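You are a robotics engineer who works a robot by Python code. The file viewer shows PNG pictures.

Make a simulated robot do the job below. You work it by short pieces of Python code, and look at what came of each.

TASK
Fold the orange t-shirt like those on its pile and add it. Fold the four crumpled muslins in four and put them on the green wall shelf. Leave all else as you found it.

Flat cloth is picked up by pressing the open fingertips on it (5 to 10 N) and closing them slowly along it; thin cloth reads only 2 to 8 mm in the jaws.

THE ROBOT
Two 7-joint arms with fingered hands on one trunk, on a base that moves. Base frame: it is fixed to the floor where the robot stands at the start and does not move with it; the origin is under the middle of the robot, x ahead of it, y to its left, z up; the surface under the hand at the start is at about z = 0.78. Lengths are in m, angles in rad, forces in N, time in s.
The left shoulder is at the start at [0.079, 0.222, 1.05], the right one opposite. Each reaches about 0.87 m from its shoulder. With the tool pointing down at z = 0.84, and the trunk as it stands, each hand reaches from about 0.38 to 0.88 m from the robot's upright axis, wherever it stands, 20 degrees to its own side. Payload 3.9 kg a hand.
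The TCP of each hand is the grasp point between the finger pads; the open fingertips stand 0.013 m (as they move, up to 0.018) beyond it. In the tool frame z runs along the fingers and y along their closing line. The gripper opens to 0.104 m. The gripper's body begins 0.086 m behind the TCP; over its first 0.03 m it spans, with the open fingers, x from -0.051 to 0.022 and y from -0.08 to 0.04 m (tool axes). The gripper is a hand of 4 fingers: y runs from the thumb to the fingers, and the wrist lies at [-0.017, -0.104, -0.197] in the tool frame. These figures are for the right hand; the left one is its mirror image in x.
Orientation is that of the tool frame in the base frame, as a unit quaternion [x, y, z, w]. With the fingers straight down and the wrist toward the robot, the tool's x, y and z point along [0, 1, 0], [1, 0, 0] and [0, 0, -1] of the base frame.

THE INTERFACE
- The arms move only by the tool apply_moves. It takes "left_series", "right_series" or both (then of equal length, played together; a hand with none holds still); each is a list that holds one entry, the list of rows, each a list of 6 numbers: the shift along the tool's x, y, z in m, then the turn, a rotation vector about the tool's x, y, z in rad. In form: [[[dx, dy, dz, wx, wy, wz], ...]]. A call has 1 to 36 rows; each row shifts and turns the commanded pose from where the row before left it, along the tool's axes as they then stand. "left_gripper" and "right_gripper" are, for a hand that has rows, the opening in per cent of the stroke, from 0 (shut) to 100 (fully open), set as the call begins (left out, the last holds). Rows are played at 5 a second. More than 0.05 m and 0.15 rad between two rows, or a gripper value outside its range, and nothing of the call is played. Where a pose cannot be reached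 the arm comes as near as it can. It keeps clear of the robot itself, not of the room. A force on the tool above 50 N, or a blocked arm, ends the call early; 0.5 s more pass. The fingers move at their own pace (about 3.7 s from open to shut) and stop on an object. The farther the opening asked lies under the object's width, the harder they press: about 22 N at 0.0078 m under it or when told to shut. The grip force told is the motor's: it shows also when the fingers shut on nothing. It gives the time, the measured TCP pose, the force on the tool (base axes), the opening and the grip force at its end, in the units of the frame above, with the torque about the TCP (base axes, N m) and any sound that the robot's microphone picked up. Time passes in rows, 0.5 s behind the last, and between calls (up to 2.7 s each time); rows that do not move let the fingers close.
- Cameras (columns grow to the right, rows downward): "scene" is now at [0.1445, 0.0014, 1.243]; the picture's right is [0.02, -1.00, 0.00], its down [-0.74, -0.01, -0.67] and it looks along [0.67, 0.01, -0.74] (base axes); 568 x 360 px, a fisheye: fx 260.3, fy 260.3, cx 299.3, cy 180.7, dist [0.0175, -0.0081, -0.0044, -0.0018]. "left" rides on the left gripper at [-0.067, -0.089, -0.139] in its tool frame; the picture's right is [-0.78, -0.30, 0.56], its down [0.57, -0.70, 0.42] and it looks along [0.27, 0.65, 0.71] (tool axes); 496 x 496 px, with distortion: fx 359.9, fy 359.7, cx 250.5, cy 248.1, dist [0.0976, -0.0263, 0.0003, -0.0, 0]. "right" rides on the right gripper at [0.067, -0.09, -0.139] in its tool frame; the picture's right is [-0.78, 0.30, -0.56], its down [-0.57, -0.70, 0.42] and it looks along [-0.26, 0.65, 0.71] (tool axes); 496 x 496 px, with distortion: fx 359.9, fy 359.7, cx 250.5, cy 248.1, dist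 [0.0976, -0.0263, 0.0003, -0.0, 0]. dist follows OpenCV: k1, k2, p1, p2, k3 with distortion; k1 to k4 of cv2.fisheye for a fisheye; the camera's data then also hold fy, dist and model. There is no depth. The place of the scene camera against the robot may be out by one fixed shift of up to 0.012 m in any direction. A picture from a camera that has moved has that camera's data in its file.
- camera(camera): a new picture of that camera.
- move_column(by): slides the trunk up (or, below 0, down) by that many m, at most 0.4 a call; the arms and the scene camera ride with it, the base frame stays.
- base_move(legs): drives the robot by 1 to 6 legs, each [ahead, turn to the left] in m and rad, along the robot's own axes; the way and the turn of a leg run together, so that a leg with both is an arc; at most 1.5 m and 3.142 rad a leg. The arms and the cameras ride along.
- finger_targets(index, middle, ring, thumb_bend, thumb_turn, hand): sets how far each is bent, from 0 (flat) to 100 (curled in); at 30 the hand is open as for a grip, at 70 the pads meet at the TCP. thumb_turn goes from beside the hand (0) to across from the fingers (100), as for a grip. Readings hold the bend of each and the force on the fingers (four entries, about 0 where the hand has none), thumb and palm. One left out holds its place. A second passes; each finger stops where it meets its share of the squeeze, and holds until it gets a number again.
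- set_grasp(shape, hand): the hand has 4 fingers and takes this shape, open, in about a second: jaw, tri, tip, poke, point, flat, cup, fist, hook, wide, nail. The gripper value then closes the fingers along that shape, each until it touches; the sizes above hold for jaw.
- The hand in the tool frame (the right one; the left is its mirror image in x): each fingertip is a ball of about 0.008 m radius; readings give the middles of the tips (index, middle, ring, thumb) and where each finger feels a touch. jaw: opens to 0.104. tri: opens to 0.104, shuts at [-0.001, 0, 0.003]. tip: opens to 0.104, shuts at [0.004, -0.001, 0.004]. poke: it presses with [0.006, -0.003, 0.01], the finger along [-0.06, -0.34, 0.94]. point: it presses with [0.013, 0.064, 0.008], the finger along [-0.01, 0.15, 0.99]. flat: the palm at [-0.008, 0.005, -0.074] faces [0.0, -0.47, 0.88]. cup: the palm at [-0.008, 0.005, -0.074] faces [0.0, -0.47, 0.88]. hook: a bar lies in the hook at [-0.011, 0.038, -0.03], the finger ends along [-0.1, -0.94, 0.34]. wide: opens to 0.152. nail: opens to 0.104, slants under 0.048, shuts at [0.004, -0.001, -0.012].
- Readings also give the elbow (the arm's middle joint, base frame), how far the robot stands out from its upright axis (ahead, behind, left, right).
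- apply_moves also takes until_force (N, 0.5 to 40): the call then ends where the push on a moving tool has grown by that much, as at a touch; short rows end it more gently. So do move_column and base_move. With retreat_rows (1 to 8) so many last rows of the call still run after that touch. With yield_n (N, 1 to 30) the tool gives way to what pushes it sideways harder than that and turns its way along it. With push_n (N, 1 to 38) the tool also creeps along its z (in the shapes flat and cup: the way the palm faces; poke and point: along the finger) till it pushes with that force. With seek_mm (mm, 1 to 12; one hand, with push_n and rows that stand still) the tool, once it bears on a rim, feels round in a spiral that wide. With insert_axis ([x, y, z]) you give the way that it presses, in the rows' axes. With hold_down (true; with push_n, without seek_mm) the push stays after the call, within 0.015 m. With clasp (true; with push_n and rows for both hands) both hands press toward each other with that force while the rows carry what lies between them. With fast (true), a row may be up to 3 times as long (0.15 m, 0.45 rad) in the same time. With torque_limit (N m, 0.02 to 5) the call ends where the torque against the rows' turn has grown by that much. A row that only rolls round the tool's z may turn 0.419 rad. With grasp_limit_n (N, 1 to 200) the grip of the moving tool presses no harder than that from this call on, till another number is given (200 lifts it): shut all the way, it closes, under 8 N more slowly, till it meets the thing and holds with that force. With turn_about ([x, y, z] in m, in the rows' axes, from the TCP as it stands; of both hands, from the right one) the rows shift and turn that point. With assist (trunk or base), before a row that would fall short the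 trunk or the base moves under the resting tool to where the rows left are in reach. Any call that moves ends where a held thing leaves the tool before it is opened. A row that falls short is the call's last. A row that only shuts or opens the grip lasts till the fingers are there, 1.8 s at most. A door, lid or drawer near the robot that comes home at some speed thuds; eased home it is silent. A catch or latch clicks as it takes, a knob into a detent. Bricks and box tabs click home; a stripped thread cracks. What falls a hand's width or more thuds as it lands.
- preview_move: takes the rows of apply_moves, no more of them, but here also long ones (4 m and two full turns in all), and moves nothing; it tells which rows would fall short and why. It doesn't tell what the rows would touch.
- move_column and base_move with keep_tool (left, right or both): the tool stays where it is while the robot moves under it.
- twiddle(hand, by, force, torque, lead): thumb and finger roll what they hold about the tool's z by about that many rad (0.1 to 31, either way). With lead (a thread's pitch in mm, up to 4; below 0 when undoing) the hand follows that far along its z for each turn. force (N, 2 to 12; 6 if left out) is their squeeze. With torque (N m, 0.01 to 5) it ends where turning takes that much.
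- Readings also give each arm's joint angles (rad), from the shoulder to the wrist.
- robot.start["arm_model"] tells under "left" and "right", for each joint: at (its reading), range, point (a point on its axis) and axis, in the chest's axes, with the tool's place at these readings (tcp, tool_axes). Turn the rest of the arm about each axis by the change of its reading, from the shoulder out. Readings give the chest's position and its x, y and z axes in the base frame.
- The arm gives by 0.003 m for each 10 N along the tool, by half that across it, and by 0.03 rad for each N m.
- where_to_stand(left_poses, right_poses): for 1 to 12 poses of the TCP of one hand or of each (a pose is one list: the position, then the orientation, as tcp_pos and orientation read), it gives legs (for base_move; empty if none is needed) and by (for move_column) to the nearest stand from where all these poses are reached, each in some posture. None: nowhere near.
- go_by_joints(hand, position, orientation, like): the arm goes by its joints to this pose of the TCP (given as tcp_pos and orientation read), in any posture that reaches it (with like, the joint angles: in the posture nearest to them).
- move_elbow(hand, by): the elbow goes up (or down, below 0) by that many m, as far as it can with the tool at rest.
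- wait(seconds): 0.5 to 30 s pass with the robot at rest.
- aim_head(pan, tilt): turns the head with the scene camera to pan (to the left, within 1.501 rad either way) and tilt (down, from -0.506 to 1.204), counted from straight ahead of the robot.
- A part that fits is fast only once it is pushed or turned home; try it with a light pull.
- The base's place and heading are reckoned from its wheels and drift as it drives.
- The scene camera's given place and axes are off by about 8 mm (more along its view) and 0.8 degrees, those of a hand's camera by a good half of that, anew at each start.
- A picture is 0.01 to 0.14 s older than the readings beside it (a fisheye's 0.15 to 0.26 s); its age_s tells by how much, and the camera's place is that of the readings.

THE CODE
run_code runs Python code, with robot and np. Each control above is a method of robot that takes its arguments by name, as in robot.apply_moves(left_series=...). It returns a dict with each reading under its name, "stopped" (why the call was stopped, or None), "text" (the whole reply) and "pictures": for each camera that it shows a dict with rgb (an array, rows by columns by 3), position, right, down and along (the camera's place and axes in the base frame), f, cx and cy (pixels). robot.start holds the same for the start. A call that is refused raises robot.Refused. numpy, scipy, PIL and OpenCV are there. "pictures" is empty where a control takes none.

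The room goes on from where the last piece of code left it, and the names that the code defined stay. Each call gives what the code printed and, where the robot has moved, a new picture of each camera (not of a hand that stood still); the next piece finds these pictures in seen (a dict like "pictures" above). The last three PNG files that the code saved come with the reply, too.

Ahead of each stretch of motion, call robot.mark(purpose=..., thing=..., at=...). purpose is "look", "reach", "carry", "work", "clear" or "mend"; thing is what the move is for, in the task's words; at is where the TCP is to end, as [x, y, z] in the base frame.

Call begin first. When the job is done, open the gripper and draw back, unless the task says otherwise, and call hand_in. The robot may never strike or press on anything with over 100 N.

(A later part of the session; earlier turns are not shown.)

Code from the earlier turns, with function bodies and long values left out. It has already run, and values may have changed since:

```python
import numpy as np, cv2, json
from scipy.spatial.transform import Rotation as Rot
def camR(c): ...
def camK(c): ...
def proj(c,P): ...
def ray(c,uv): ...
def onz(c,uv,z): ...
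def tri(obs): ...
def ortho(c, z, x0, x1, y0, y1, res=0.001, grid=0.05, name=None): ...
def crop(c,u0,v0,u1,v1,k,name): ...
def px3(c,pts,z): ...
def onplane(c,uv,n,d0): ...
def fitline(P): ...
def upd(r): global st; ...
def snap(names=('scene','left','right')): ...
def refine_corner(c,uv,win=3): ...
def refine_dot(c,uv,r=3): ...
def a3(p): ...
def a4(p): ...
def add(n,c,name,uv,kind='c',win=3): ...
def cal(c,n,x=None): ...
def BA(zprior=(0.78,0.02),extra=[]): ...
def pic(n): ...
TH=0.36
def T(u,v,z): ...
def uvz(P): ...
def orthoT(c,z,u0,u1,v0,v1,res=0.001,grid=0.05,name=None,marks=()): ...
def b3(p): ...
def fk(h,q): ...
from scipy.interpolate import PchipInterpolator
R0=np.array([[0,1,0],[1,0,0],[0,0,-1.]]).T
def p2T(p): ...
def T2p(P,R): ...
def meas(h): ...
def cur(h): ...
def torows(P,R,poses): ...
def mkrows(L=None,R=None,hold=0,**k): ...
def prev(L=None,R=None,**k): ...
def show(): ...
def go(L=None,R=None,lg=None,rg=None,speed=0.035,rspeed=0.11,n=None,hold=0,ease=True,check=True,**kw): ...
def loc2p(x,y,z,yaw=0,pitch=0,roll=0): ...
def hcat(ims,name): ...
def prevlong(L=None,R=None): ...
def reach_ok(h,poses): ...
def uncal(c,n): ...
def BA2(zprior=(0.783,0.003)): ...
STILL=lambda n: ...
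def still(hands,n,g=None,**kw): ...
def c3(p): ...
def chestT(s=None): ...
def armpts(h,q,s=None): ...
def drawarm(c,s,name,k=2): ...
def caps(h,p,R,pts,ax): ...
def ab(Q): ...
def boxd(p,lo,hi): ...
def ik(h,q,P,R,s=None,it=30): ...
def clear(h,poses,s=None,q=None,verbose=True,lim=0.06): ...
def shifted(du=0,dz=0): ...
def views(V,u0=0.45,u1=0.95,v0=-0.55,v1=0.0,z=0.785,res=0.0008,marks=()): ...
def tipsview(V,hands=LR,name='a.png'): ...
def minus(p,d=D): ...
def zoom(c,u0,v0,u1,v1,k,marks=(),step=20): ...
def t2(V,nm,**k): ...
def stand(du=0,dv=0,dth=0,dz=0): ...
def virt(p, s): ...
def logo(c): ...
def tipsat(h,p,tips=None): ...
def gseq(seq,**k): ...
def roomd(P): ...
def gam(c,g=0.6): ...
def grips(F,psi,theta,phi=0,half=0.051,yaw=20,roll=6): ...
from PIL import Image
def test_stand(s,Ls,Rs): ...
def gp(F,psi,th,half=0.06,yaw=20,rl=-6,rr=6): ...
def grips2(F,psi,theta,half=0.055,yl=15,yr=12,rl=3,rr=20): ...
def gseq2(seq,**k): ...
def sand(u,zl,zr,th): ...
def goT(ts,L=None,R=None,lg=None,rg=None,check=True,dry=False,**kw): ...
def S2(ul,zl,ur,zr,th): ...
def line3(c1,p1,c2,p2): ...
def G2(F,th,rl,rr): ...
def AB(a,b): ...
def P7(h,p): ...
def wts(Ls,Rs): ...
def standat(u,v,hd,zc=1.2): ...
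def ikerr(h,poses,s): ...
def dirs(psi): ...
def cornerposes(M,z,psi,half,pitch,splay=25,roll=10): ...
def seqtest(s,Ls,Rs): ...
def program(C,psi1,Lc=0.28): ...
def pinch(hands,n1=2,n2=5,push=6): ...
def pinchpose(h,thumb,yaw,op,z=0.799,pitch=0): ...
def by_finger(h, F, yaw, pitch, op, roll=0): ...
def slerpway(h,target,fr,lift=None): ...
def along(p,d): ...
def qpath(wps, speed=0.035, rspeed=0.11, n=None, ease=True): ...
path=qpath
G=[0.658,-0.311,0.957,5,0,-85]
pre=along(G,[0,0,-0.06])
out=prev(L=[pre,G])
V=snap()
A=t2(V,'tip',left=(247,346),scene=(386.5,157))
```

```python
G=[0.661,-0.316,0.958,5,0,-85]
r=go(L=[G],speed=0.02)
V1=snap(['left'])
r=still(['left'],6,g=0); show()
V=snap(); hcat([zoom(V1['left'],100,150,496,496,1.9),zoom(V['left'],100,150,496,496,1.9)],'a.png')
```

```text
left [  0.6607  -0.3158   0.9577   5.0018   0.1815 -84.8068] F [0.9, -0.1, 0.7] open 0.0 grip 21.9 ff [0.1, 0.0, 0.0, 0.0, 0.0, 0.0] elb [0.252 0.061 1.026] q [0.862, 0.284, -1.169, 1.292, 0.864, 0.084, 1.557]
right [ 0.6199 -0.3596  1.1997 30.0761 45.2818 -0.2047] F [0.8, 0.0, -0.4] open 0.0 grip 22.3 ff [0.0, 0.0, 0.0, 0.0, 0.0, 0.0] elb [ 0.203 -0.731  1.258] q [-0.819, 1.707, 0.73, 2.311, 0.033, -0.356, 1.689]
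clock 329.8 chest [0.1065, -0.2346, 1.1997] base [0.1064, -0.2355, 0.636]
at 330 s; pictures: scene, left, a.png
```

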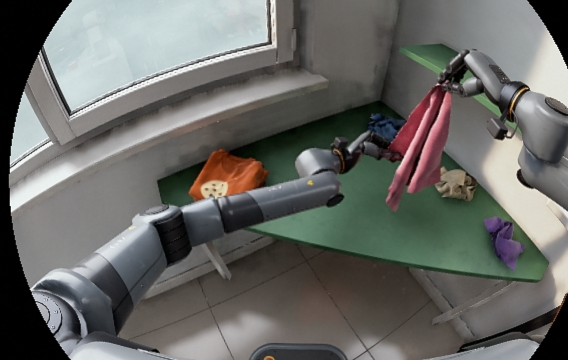

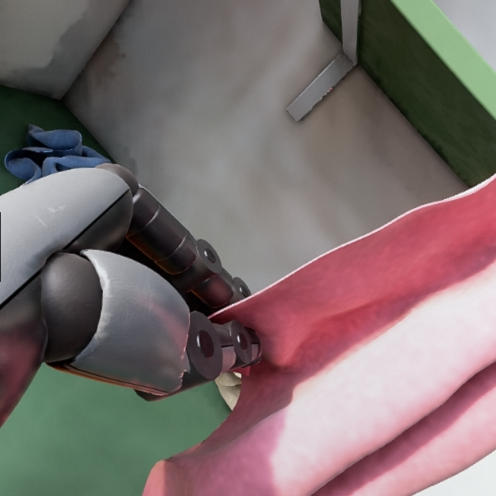

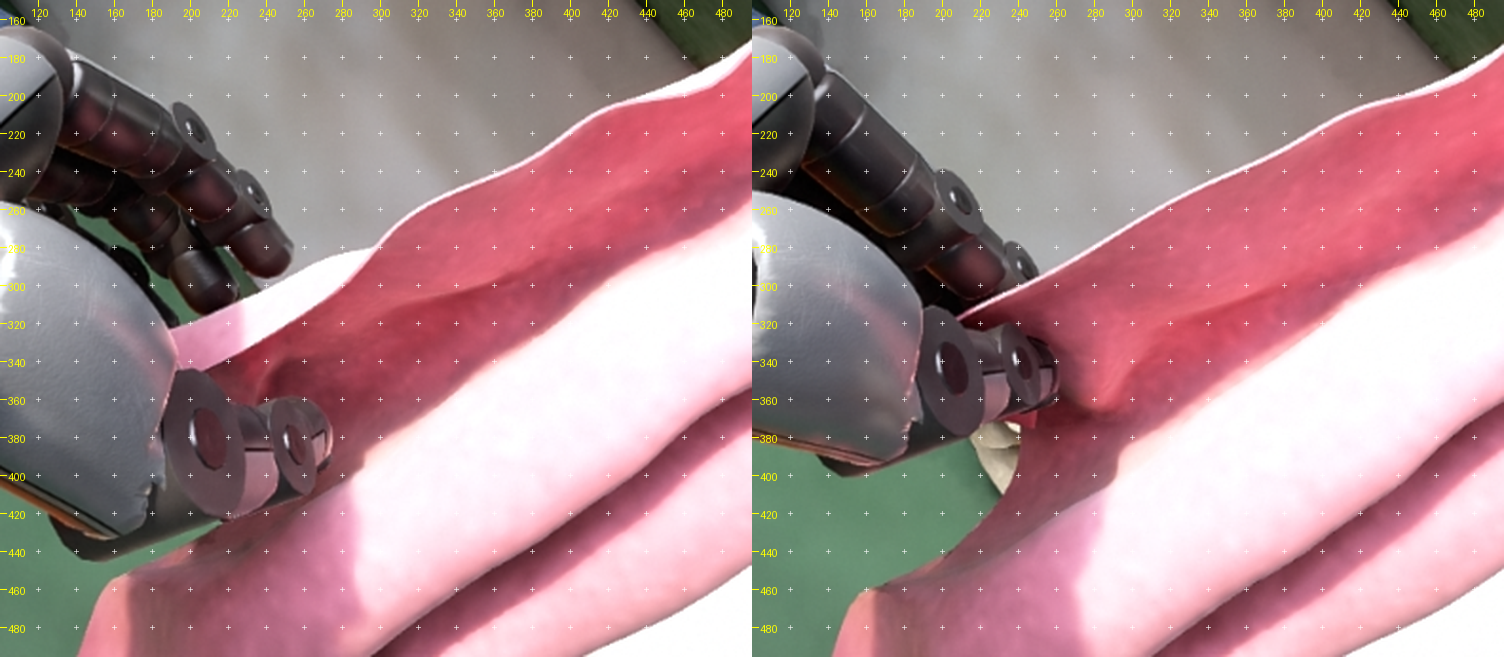

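```python
def cp(M,z,psi,half,pitch,yl=-12,yr=10,rl=20,rr=25):
    f,n=dirs(psi); l=np.array(M)+half*n; r=np.array(M)-half*n
    Rp=Rot.from_euler('ZY',[np.radians(psi)+TH,-np.radians(pitch)]).as_matrix(); o=[]
    for p,yw,ro in((l,yl,-rl),(r,yr,rr)):
        R=Rp@Rot.from_euler('XZ',[np.radians(ro),np.radians(yw)]).as_matrix()@R0
        o.append(T2p(T(p[0],p[1],z),R))
    return o
psi=30; f,n=dirs(psi); N=np.array([0.585,-0.29]); hf=0.122
S0=cp(N-0.02*f,1.09,psi,hf,35)
def midpose(a,b,t):
    from scipy.spatial.transform import Slerp
    (P0,Ra),(P1,Rb)=p2T(a),p2T(b); return T2p(P0+(P1-P0)*t,Slerp([0,1],Rot.from_matrix([Ra,Rb]))(t).as_matrix())
def swing(La,Ra,Lb,Rb,ts=(0.25,0.5,0.75,1.0),d=None):
    Ls=[];Rs=[]; da=np.linalg.norm(np.array(La[:3])-Ra[:3]); db=np.linalg.norm(np.array(Lb[:3])-Rb[:3])
    for t in ts:
        l=np.array(midpose(La,Lb,t)); r=np.array(midpose(Ra,Rb,t)); m=(l[:3]+r[:3])/2; e=l[:3]-r[:3]; e/=np.linalg.norm(e)
        dd=(da+(db-da)*t) if (d is None or t==1) else d
        l[:3]=m+e*dd/2; r[:3]=m-e*dd/2; Ls.append(l);Rs.append(r)
    return Ls,Rs
Ls,Rs=swing(cur('left'),cur('right'),*S0,d=0.235)
print(np.round(Ls,2),np.round(Rs,2))
lay=[cp(N+0.03*f,1.045,psi,hf,30),cp(N+0.13*f,0.95,psi,hf,22),cp(N+0.21*f,0.885,psi,hf,15),cp(N+0.13*f,0.875,psi,hf,25),cp(N+0.02*f,0.805,psi,hf,42)]
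out=prev(L=Ls,R=Rs); clear('left',out['left']);clear('right',out['right'])
prevlong(Ls+[x[0] for x in lay],Rs+[x[1] for x in lay]); clear('left',Ls+[x[0] for x in lay]);clear('right',Rs+[x[1] for x in lay])
```

```text
[[  0.62  -0.28   0.98  12.16   7.93 -66.79]
 [  0.58  -0.24   1.01  16.72  17.49 -49.27]
 [  0.54  -0.21   1.05  18.15  27.95 -31.3 ]
 [  0.51  -0.19   1.09  15.59  38.26 -11.37]] [[ 0.62 -0.38  1.19 32.8  43.38  4.36]
 [ 0.63 -0.4   1.16 35.65 41.64  8.91]
 [ 0.63 -0.41  1.12 38.6  40.07 13.46]
 [ 0.63 -0.41  1.09 41.63 38.68 18.01]]
16 rows: ['every row is in reach']
left ikerr 0.000 {}
right ikerr 0.000 {'shelf': (0.028, 'wrist', 15)}
['every row is in reach']
left ikerr 0.000 {'table': (0.03, 'thumb', 8)}
right ikerr 0.000 {'shelf': (-0.01, 'wrist', 5), 'table': (0.01, 'wrist', 8)}
at 330 s; pictures: scene
```

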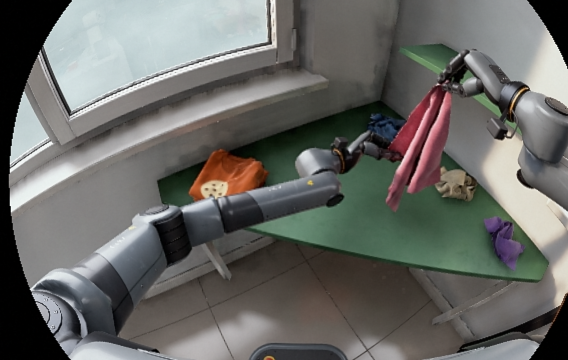

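```python
N=np.array([0.575,-0.255]); KW=dict(yl=-12,yr=0,rl=20,rr=14)
S0=cp(N-0.02*f,1.09,psi,hf,35,**KW)
Ls,Rs=swing(cur('left'),cur('right'),*S0,d=0.235)
lay=[cp(N+0.03*f,1.045,psi,hf,32,**KW),cp(N+0.13*f,0.95,psi,hf,26,**KW),cp(N+0.21*f,0.885,psi,hf,20,**KW),cp(N+0.13*f,0.875,psi,hf,28,**KW),cp(N+0.02*f,0.805,psi,hf,40,**KW)]
out=prev(L=Ls+[x[0] for x in lay[:3]],R=Rs+[x[1] for x in lay[:3]]); clear('left',out['left']);clear('right',out['right'])
prevlong(Ls+[x[0] for x in lay],Rs+[x[1] for x in lay]); clear('left',Ls+[x[0] for x in lay]);clear('right',Rs+[x[1] for x in lay])
```

```text
25 rows: ['every row is in reach']
left ikerr 0.000 {}
right ikerr 0.000 {'shelf': (0.048, 'wrist', 21)}
['every row is in reach']
left ikerr 0.000 {'table': (0.032, 'thumb', 8)}
right ikerr 0.000 {'shelf': (0.053, 'wrist', 5), 'table': (0.03, 'wrist', 8)}
at 330 s; pictures: scene
```

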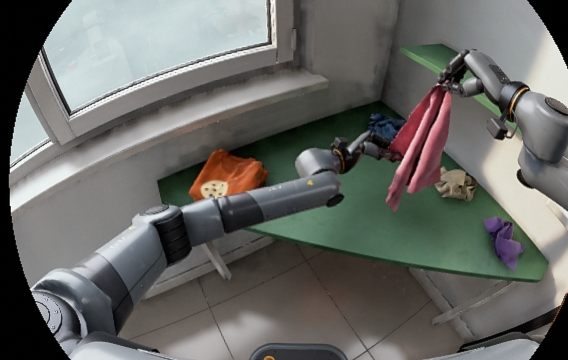

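```python
robot.mark(purpose='work',thing='pink muslin',at=list(T(*S0[0][:3])))
r=go(L=Ls,R=Rs,speed=0.03); show()
V=snap(); hcat([Image.fromarray(V['left']['rgb']).resize((744,744)),Image.fromarray(V['right']['rgb']).resize((744,744))],'a.png')
zoom(V['scene'],240,70,480,280,4.2).save('b.png')
```

```text
left [  0.497   -0.1594   1.0894  15.6405  38.1216 -11.2991] F [2.7, -1.2, -0.1] open 0.0 grip 22.0 ff [0.1, 0.1, 0.0, 0.0, 0.0, 0.0] elb [0.174 0.099 0.977] q [0.559, 0.415, -1.018, 2.32, -0.466, -1.541, 1.206]
right [ 0.617  -0.3702  1.09   30.1041 34.5257 14.1721] F [-1.9, 1.7, 0.2] open 0.0 grip 22.0 ff [0.0, 0.1, 0.0, 0.0, 0.0, 0.0] elb [ 0.211 -0.734  1.227] q [-0.531, 1.66, 0.229, 2.187, 0.106, -0.044, 1.627]
clock 333.4 chest [0.1064, -0.2346, 1.199] base [0.1064, -0.2355, 0.636]
at 334 s; pictures: scene, right, left, a.png, b.png
```

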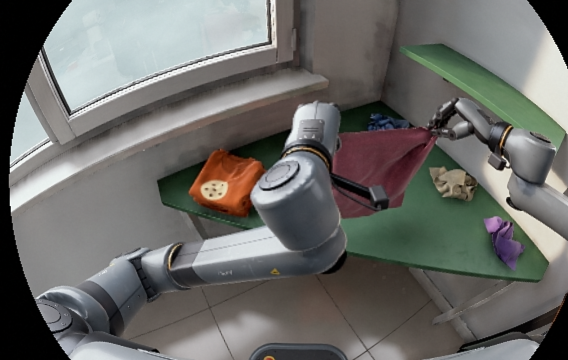

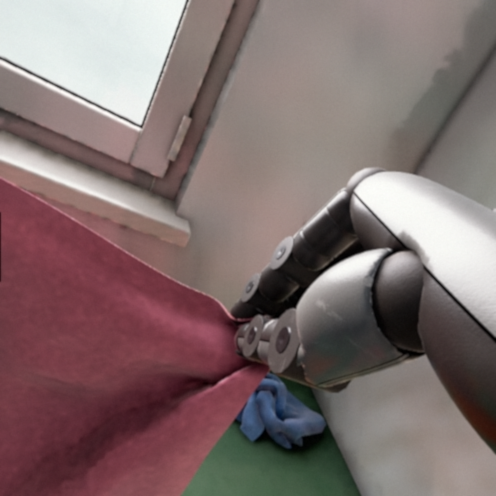

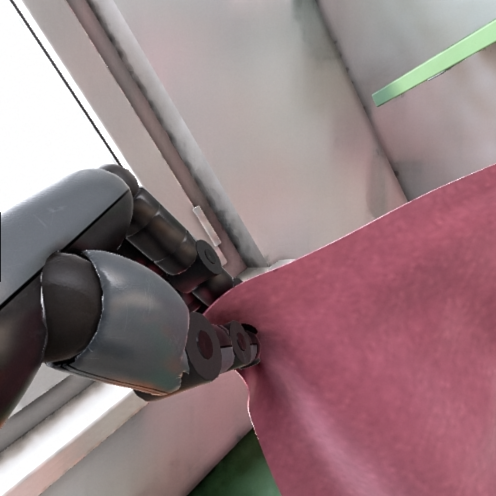

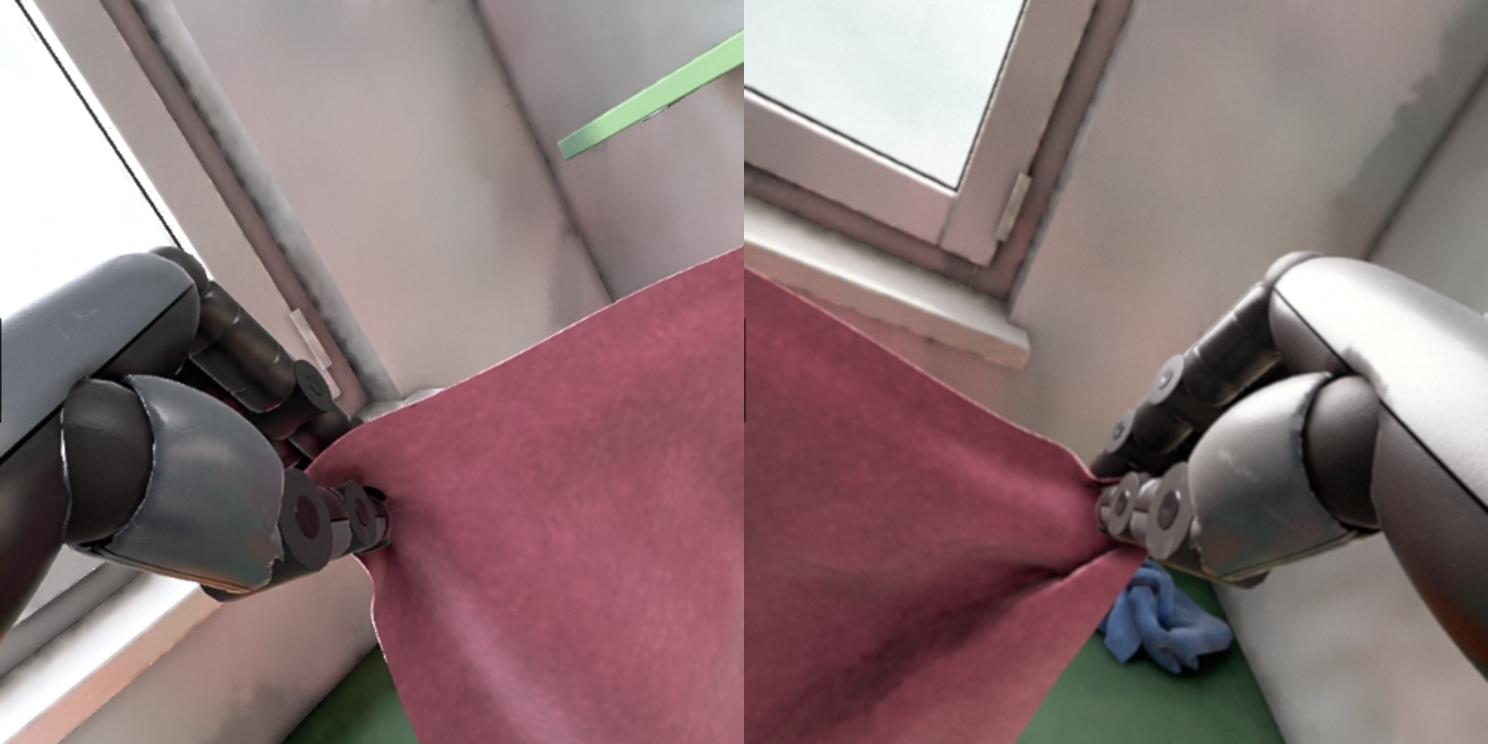

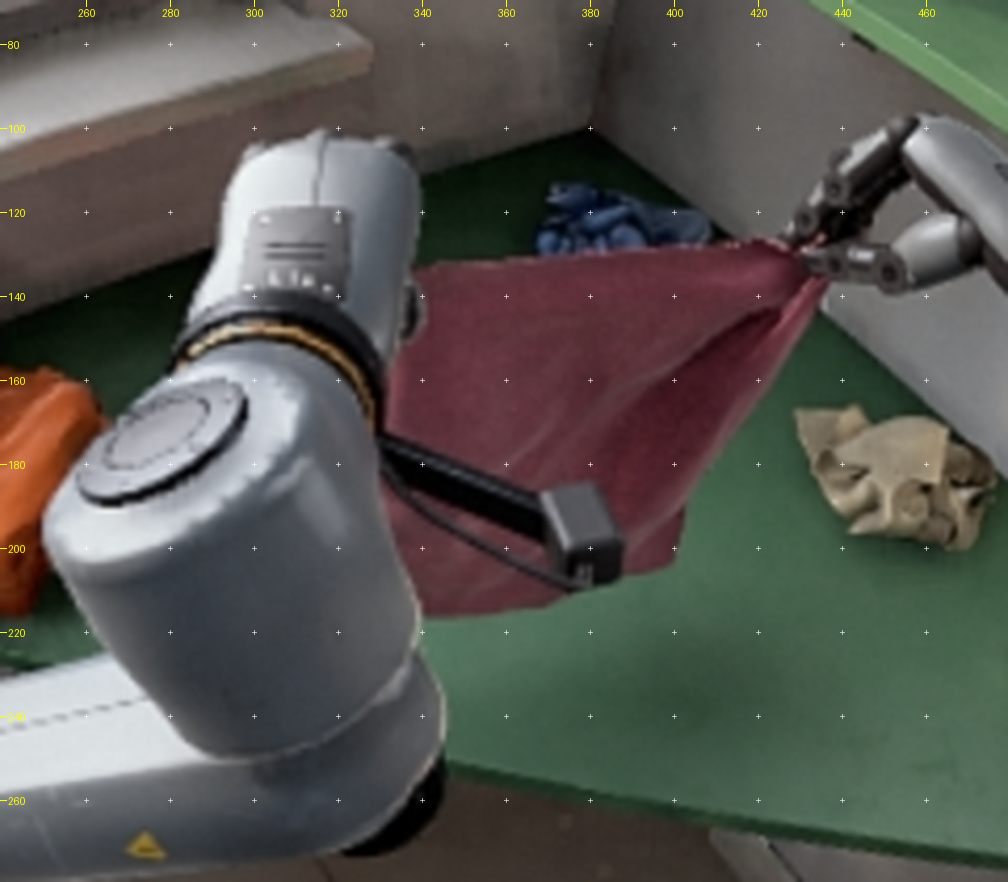

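```python
hf=0.120
lay=[cp(N+0.025*f,1.05,psi,hf,32,yl=-18,yr=0,rl=24,rr=15),cp(N+0.13*f,0.955,psi,hf,26,yl=-25,yr=0,rl=28,rr=20),cp(N+0.215*f,0.885,psi,hf,20,yl=-28,yr=0,rl=30,rr=28)]
L1=[x[0] for x in lay];R1=[x[1] for x in lay]
out=prev(L=L1,R=R1,speed=0.025); clear('left',out['left']);clear('right',out['right'])
```

```text
15 rows: ['every row is in reach']
left ikerr 0.000 {}
right ikerr 0.000 {'shelf': (0.03, 'wrist', 10)}
at 335 s; pictures: scene
```

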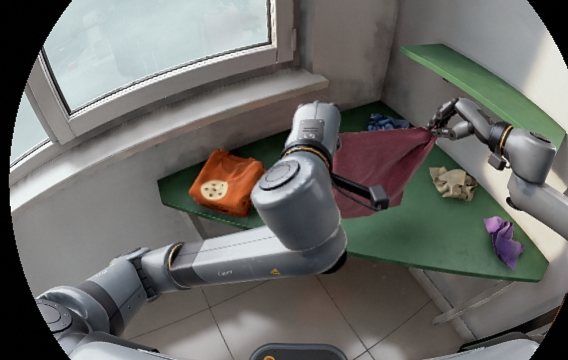

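```python
r=go(L=L1,R=R1,speed=0.025); show()
V=snap(); views(V,0.42,0.90,-0.52,0.02,0.782,0.0007)
hcat([Image.fromarray(V['left']['rgb']),Image.fromarray(V['right']['rgb'])],'b.png')
```

```text
left [  0.7023  -0.0444   0.8857   1.3514  31.7258 -17.1241] F [2.1, -0.7, 0.2] open 0.0 grip 21.6 ff [0.0, 0.1, 0.1, 0.1, 0.0, 0.1] elb [0.186 0.134 1.01 ] q [0.646, 0.541, -0.908, 1.367, -0.065, -0.318, 1.248]
right [ 0.8237 -0.2512  0.8864 29.8545 20.4163 28.2549] F [-1.3, 1.1, -0.1] open 0.0 grip 22.0 ff [0.0, 0.1, 0.0, 0.1, 0.0, 0.1] elb [ 0.435 -0.517  1.146] q [1.187, 0.819, -1.822, 0.829, 0.572, 0.482, 1.627]
clock 338.3 chest [0.1064, -0.2345, 1.2001] base [0.1064, -0.2355, 0.636]
at 338 s; pictures: scene, right, left, a.png, b.png
```

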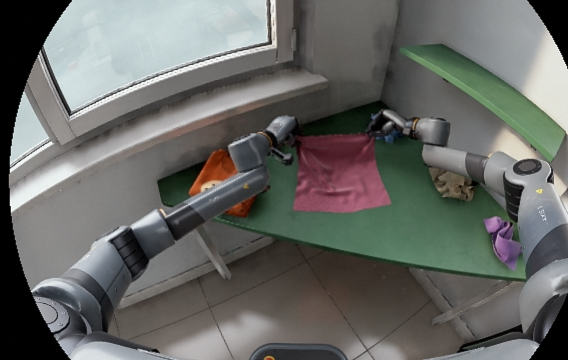

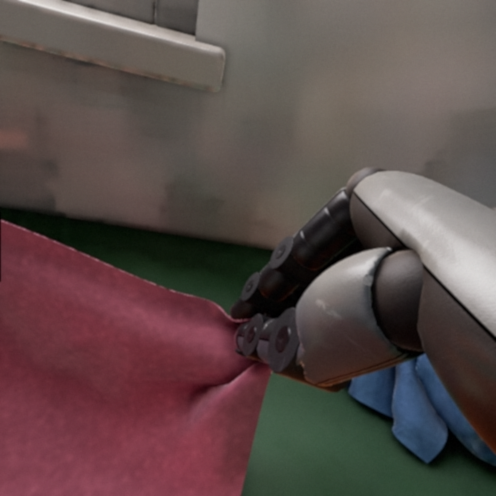

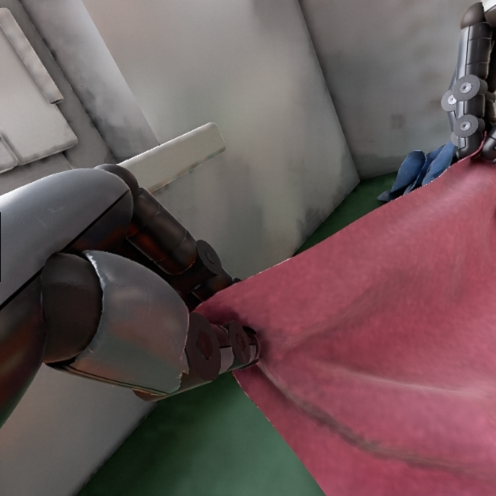

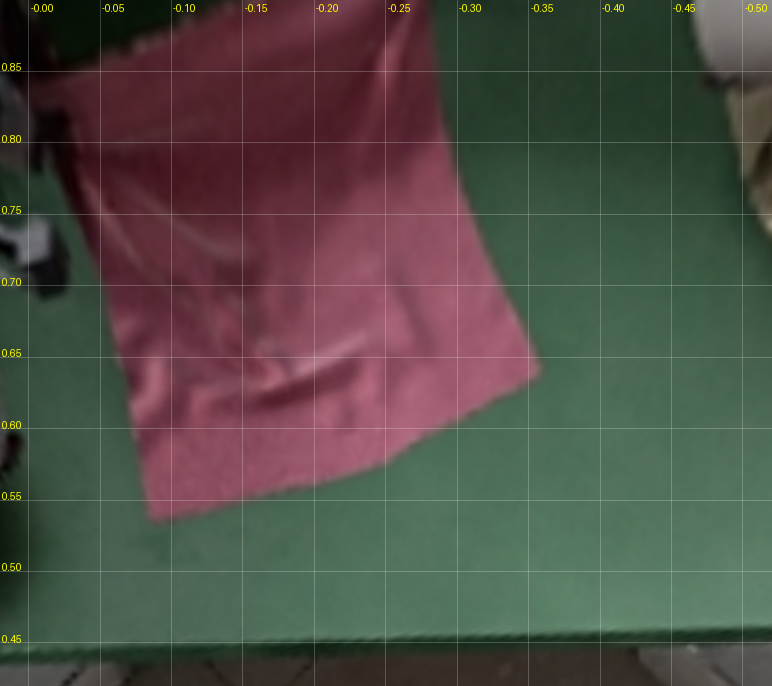

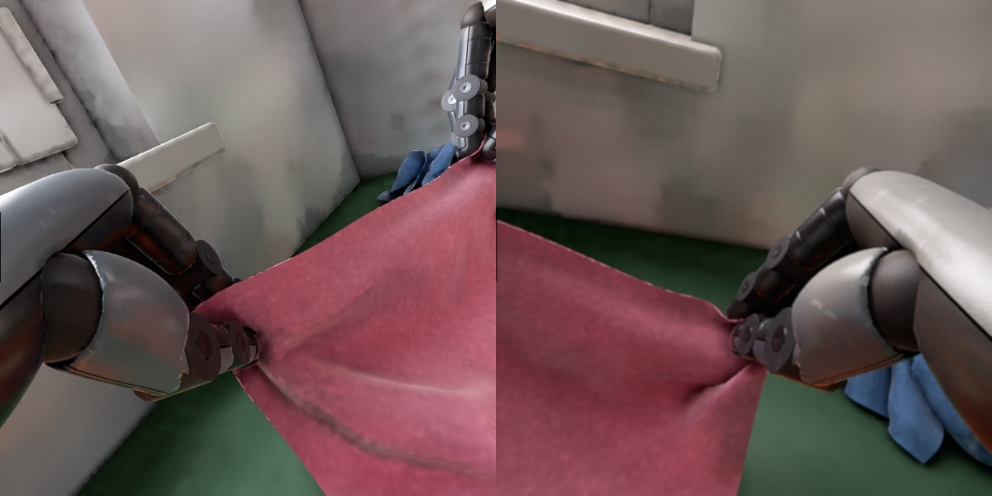

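```python
def hp(p,z,psi,pitch,yw,ro):
    Rp=Rot.from_euler('ZY',[np.radians(psi)+TH,-np.radians(pitch)]).as_matrix()
    return T2p(T(p[0],p[1],z),Rp@Rot.from_euler('XZ',[np.radians(ro),np.radians(yw)]).as_matrix()@R0)
psi=21; f,n=dirs(psi); GL=np.array([0.567,-0.094]); GR=np.array([0.640,-0.326])
L1=[hp(GL+0.11*f,0.895,psi,26,-20,-26),hp(GL+0.055*f,0.868,psi,35,-16,-22),hp(GL+0.018*f,0.828,psi,42,-14,-18)]
R1=[hp(GR+0.125*f,0.903,psi,26,4,26),hp(GR+0.06*f,0.873,psi,33,4,22),hp(GR+0.018*f,0.828,psi,38,4,18)]
Le=hp(GL,0.80,psi,45,-14,-15);Re=hp(GR,0.80,psi,40,4,15)
print([np.linalg.norm(a[:3]-b[:3]).round(3) for a,b in zip(L1,R1)])
out=prev(L=L1+[Le],R=R1+[Re],speed=0.022); clear('left',out['left']);clear('right',out['right'])
r=go(L=L1,R=R1,speed=0.022); show()
V=snap(); views(V,0.42,0.90,-0.52,0.02,0.782,0.0007)
hcat([Image.fromarray(V['left']['rgb']).resize((744,744)),Image.fromarray(V['right']['rgb']).resize((744,744))],'b.png')
```

```text
[np.float64(0.243), np.float64(0.243), np.float64(0.243)]
13 rows: ['every row is in reach']
left ikerr 0.000 {'table': (0.023, 'thumb', 12)}
right ikerr 0.000 {'shelf': (0.049, 'wrist', 0), 'table': (0.03, 'thumb', 12)}
left [ 0.5838 -0.0883  0.8277  2.2091 44.6354 -5.381 ] F [1.4, -0.7, 0.3] open 0.0 grip 22.1 ff [0.1, 0.0, 0.0, 0.1, 0.0, 0.0] elb [ 0.035 -0.     0.909] q [-0.03, 0.113, -0.483, 1.506, -1.457, -0.155, 1.635]
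right [ 0.6559 -0.3209  0.8279 26.1625 39.0189 14.5508] F [-0.7, 1.1, 0.3] open 0.0 grip 22.6 ff [0.0, 0.0, 0.1, 0.0, 0.1, 0.0] elb [ 0.202 -0.622  0.969] q [-0.061, 0.705, -0.419, 1.686, -0.077, 0.005, 0.899]
clock 342.0 chest [0.1065, -0.2345, 1.1986] base [0.1064, -0.2355, 0.636]
at 342 s; pictures: scene, right, left, a.png, b.png
```

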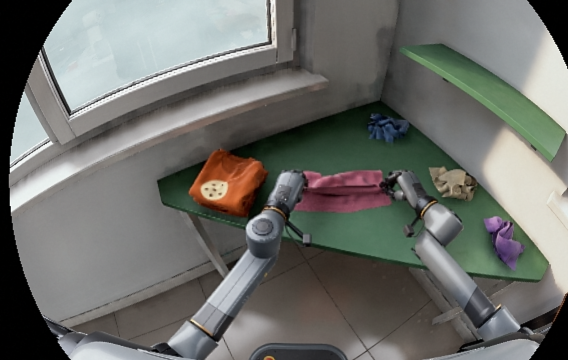

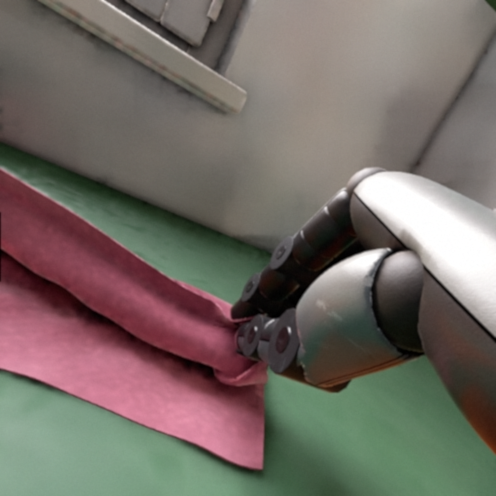

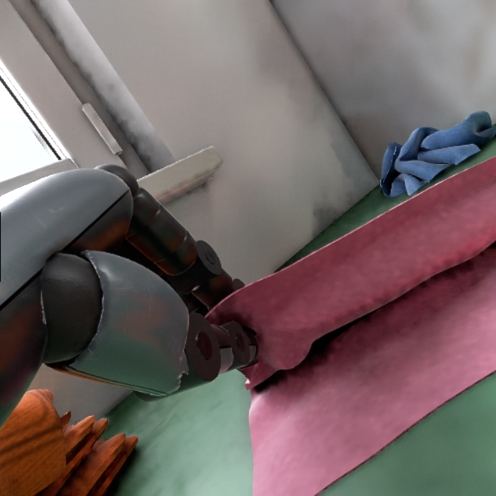

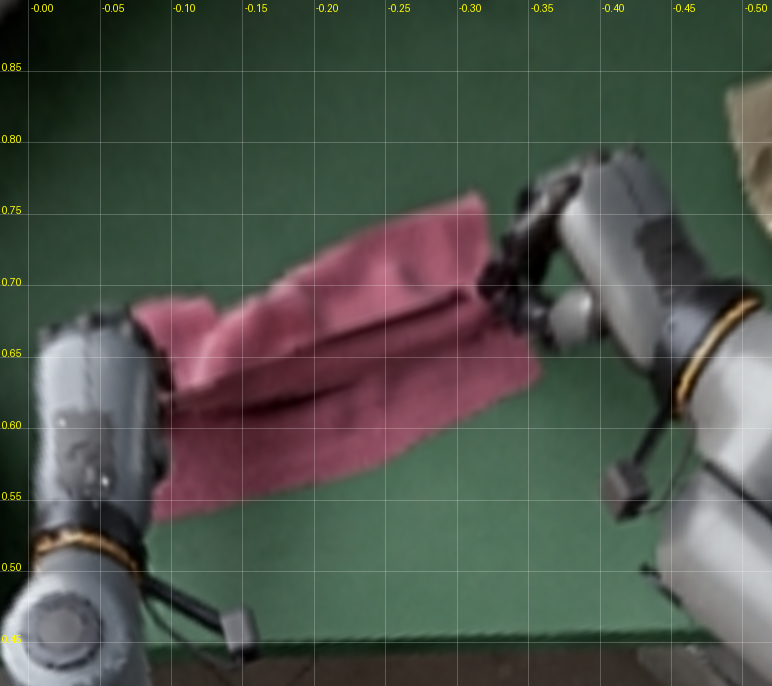

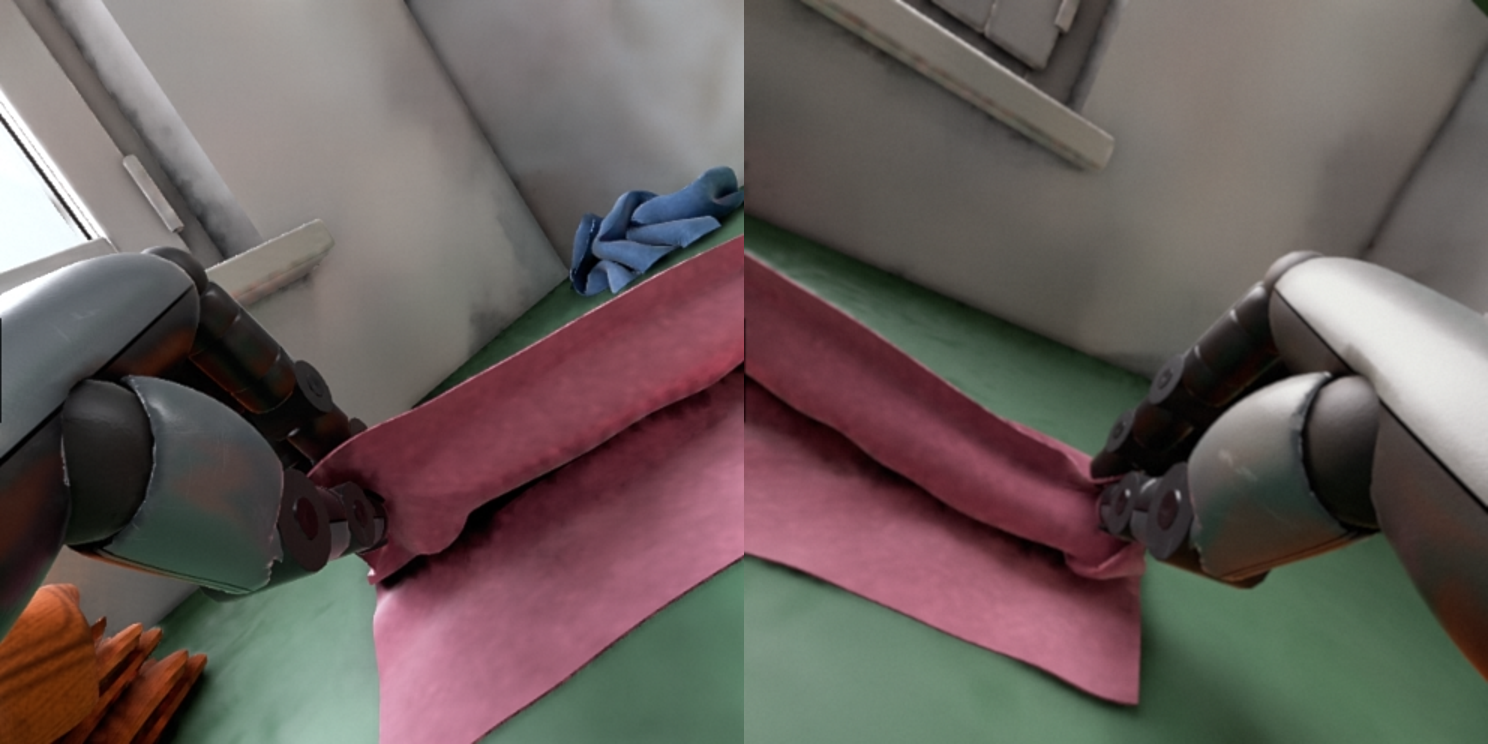

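```python
zoom(V['scene'],280,155,410,225,10).save('a.png')
for z in (0.782,0.795):
    Q=uvz(onz(V['scene'],[(303,172),(320,172),(335,174),(360,170),(381,170.5),(294.5,211),(347,212),(391,205)],z))[:,:2]
    print(z,np.round((Q-[0.535,-0.085])@np.array([f,n]).T,3).tolist())
print(np.round((uvz(onz(V['right'],[(263,469),(266,390),(100,410),(0,369)],0.782))[:,:2]-[0.535,-0.085])@np.array([f,n]).T,3).tolist())
```

```text
0.782 [[0.139, -0.041], [0.135, -0.095], [0.124, -0.141], [0.136, -0.226], [0.13, -0.297], [-0.005, -0.005], [-0.02, -0.152], [-0.008, -0.29]]
0.795 [[0.127, -0.04], [0.124, -0.092], [0.113, -0.138], [0.124, -0.221], [0.118, -0.291], [-0.014, -0.005], [-0.028, -0.149], [-0.016, -0.284]]
[[0.001, -0.293], [0.062, -0.29], [-0.014, -0.219], [-0.018, -0.178]]
at 342 s; pictures: a.png
```

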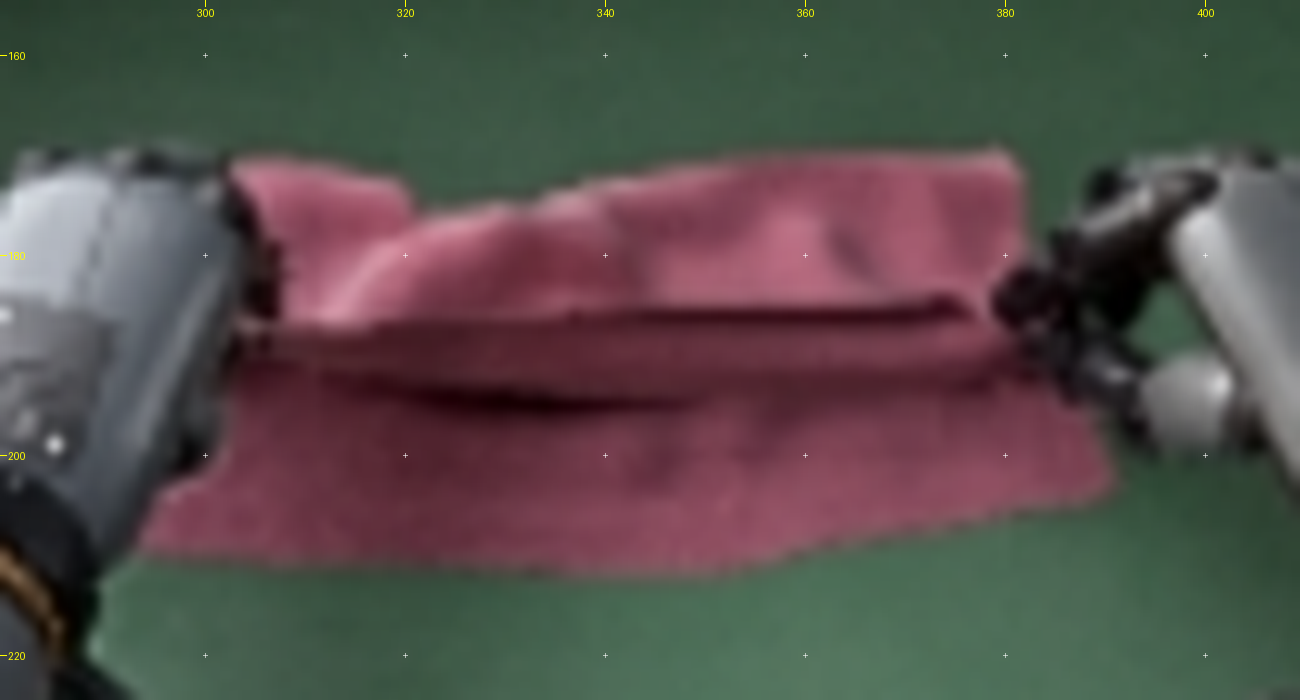

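```python
Le=hp(GL-0.008*f,0.803,psi,48,-14,-15);Re=hp(GR-0.006*f,0.803,psi,43,4,14)
Lm=hp(GL+0.002*f,0.817,psi,45,-14,-16);Rm=hp(GR+0.003*f,0.817,psi,41,4,16)
out=prev(L=[Lm,Le],R=[Rm,Re],speed=0.015); clear('left',out['left']);clear('right',out['right'])
r=go(L=[Lm,Le],R=[Rm,Re],speed=0.015); show()
V=snap(); zoom(V['scene'],280,155,410,235,10).save('a.png')
hcat([Image.fromarray(V['left']['rgb']).resize((744,744)),Image.fromarray(V['right']['rgb']).resize((744,744))],'b.png')
```

```text
5 rows: ['every row is in reach']
left ikerr 0.000 {'table': (0.023, 'thumb', 4)}
right ikerr 0.000 {'table': (0.023, 'wrist', 4)}
left [ 0.559  -0.0969  0.8026 -0.1708 50.0301  1.2555] F [2.1, -1.6, 0.0] open 0.0 grip 22.2 ff [0.0, 0.0, 0.0, 0.0, 0.1, 0.1] elb [0.033 0.05  0.917] q [0.017, 0.3, -0.661, 1.464, -1.843, -0.415, 2.143]
right [ 0.6345 -0.3278  0.803  26.2792 43.7474 10.4048] F [-1.0, 1.8, 0.3] open 0.0 grip 22.0 ff [0.0, 0.0, 0.0, 0.0, 0.0, 0.0] elb [ 0.154 -0.585  0.94 ] q [-0.18, 0.497, -0.312, 1.656, -0.194, 0.103, 0.738]
clock 343.4 chest [0.1063, -0.2346, 1.1986] base [0.1064, -0.2355, 0.636]
at 344 s; pictures: scene, right, left, a.png, b.png
```

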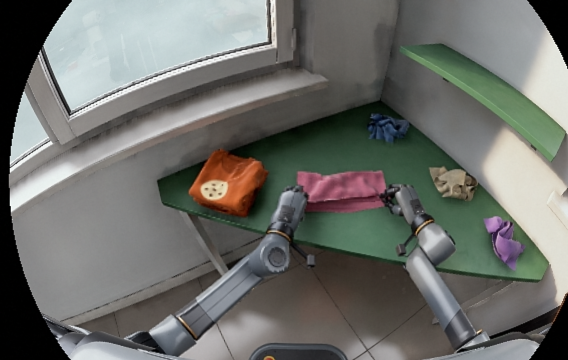

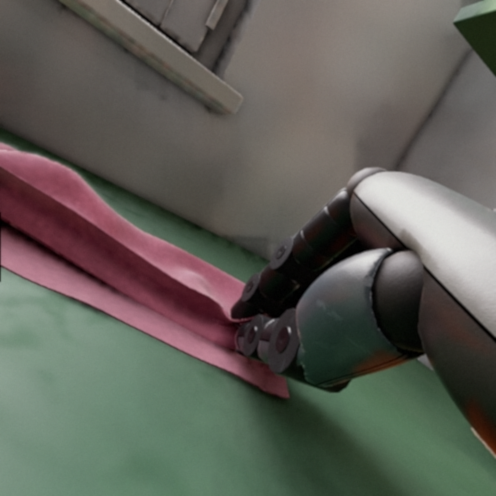

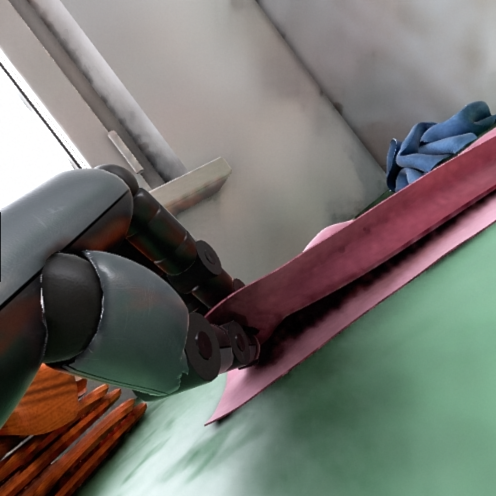

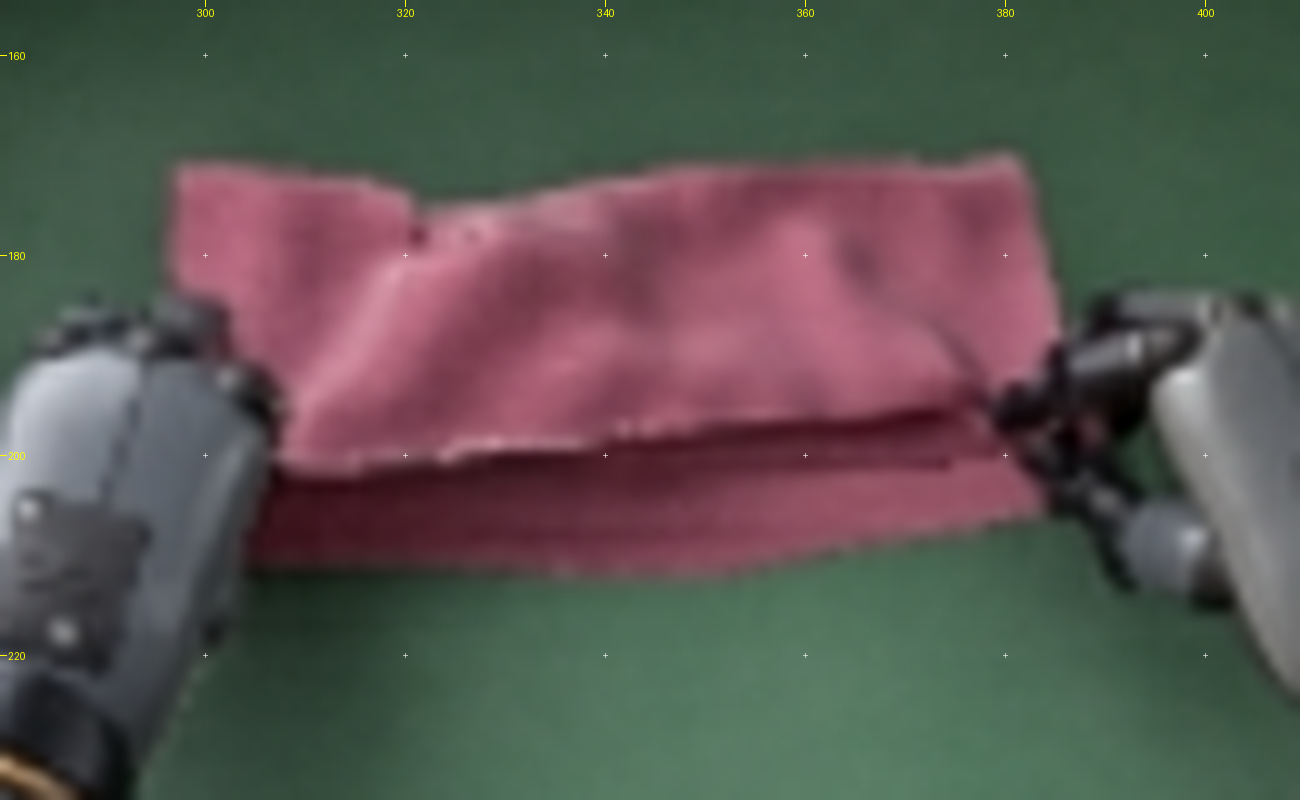

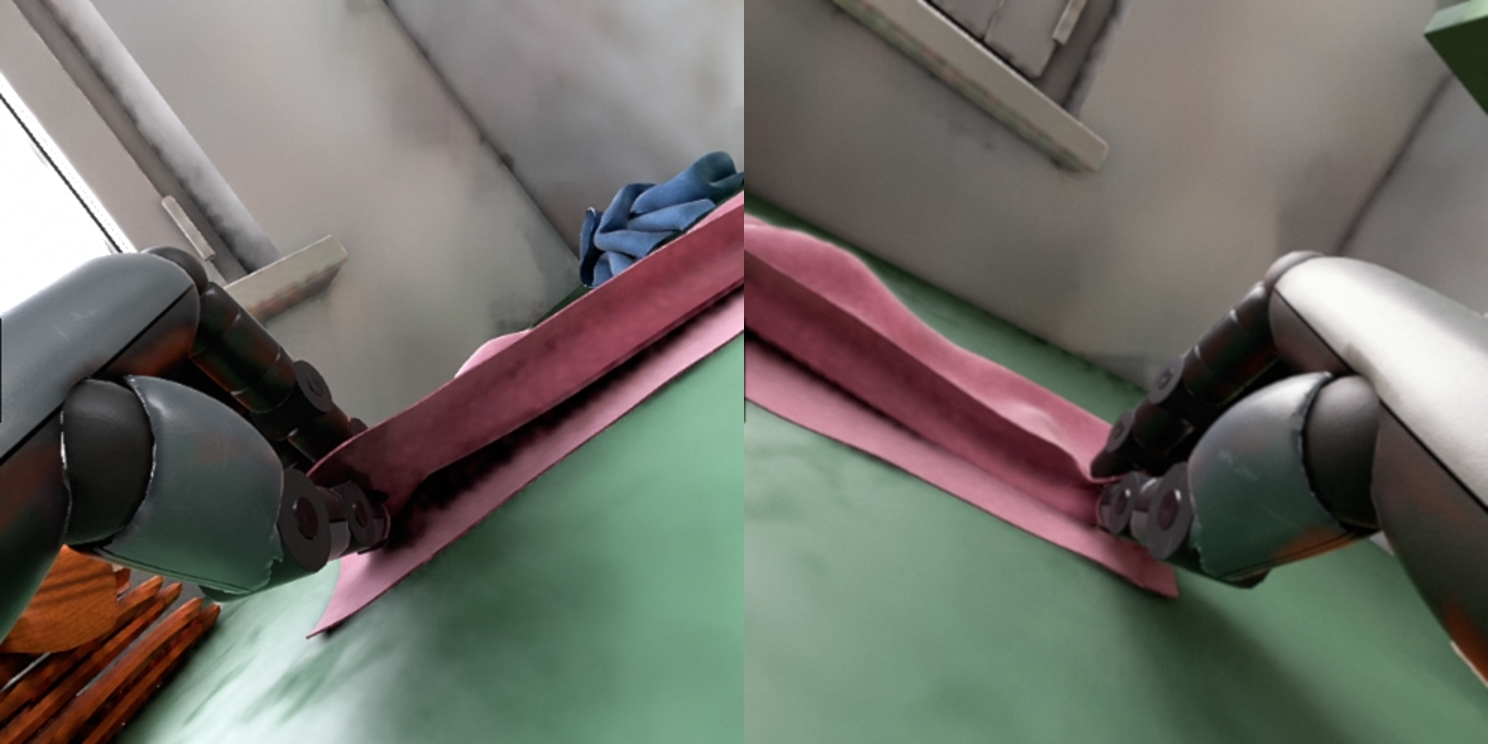

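```python
robot.mark(purpose='clear',thing='pink muslin',at=list(T(0.55,-0.12,0.88)))
Lw=[hp(GL-0.011*f,0.807,psi,48,-14,-15),hp(GL-0.035*f,0.815,psi,46,-14,-15),hp(GL-0.055*f,0.84,psi,40,-18,-12),hp(GL-0.04*f-0.01*n,0.885,psi,30,-30,-8)]
Rw=[hp(GR-0.008*f,0.807,psi,43,4,14),hp(GR-0.03*f,0.815,psi,42,4,14),hp(GR-0.05*f,0.84,psi,36,0,12),hp(GR-0.04*f,0.885,psi,26,-8,8)]
r=goT([0.6,1.2,1.6,2.4],L=Lw,R=Rw,lg=26,rg=26); show()
V=snap(); views(V,0.42,0.85,-0.45,0.02,0.785,0.0006)
```

```text
left [  0.5337  -0.1166   0.885  -13.7893  29.5746   9.7981] F [0.4, 0.3, 0.4] open 0.0276 grip 0.0 ff [0.0, 0.0, 0.1, 0.0, 0.1, 0.0] elb [0.052 0.073 0.925] q [0.106, 0.375, -0.822, 1.99, -0.415, -0.813, 0.653]
right [ 0.6027 -0.3397  0.8846 12.0017 24.5085 11.9616] F [0.3, 0.0, -0.6] open 0.0273 grip 0.1 ff [0.1, 0.0, 0.0, 0.0, 0.0, 0.0] elb [ 0.172 -0.644  0.982] q [-0.187, 0.761, -0.356, 2.155, -0.044, -0.689, 0.976]
clock 346.6 chest [0.1064, -0.2344, 1.1984] base [0.1064, -0.2355, 0.638]
at 347 s; pictures: scene, right, left, a.png, b.png
```

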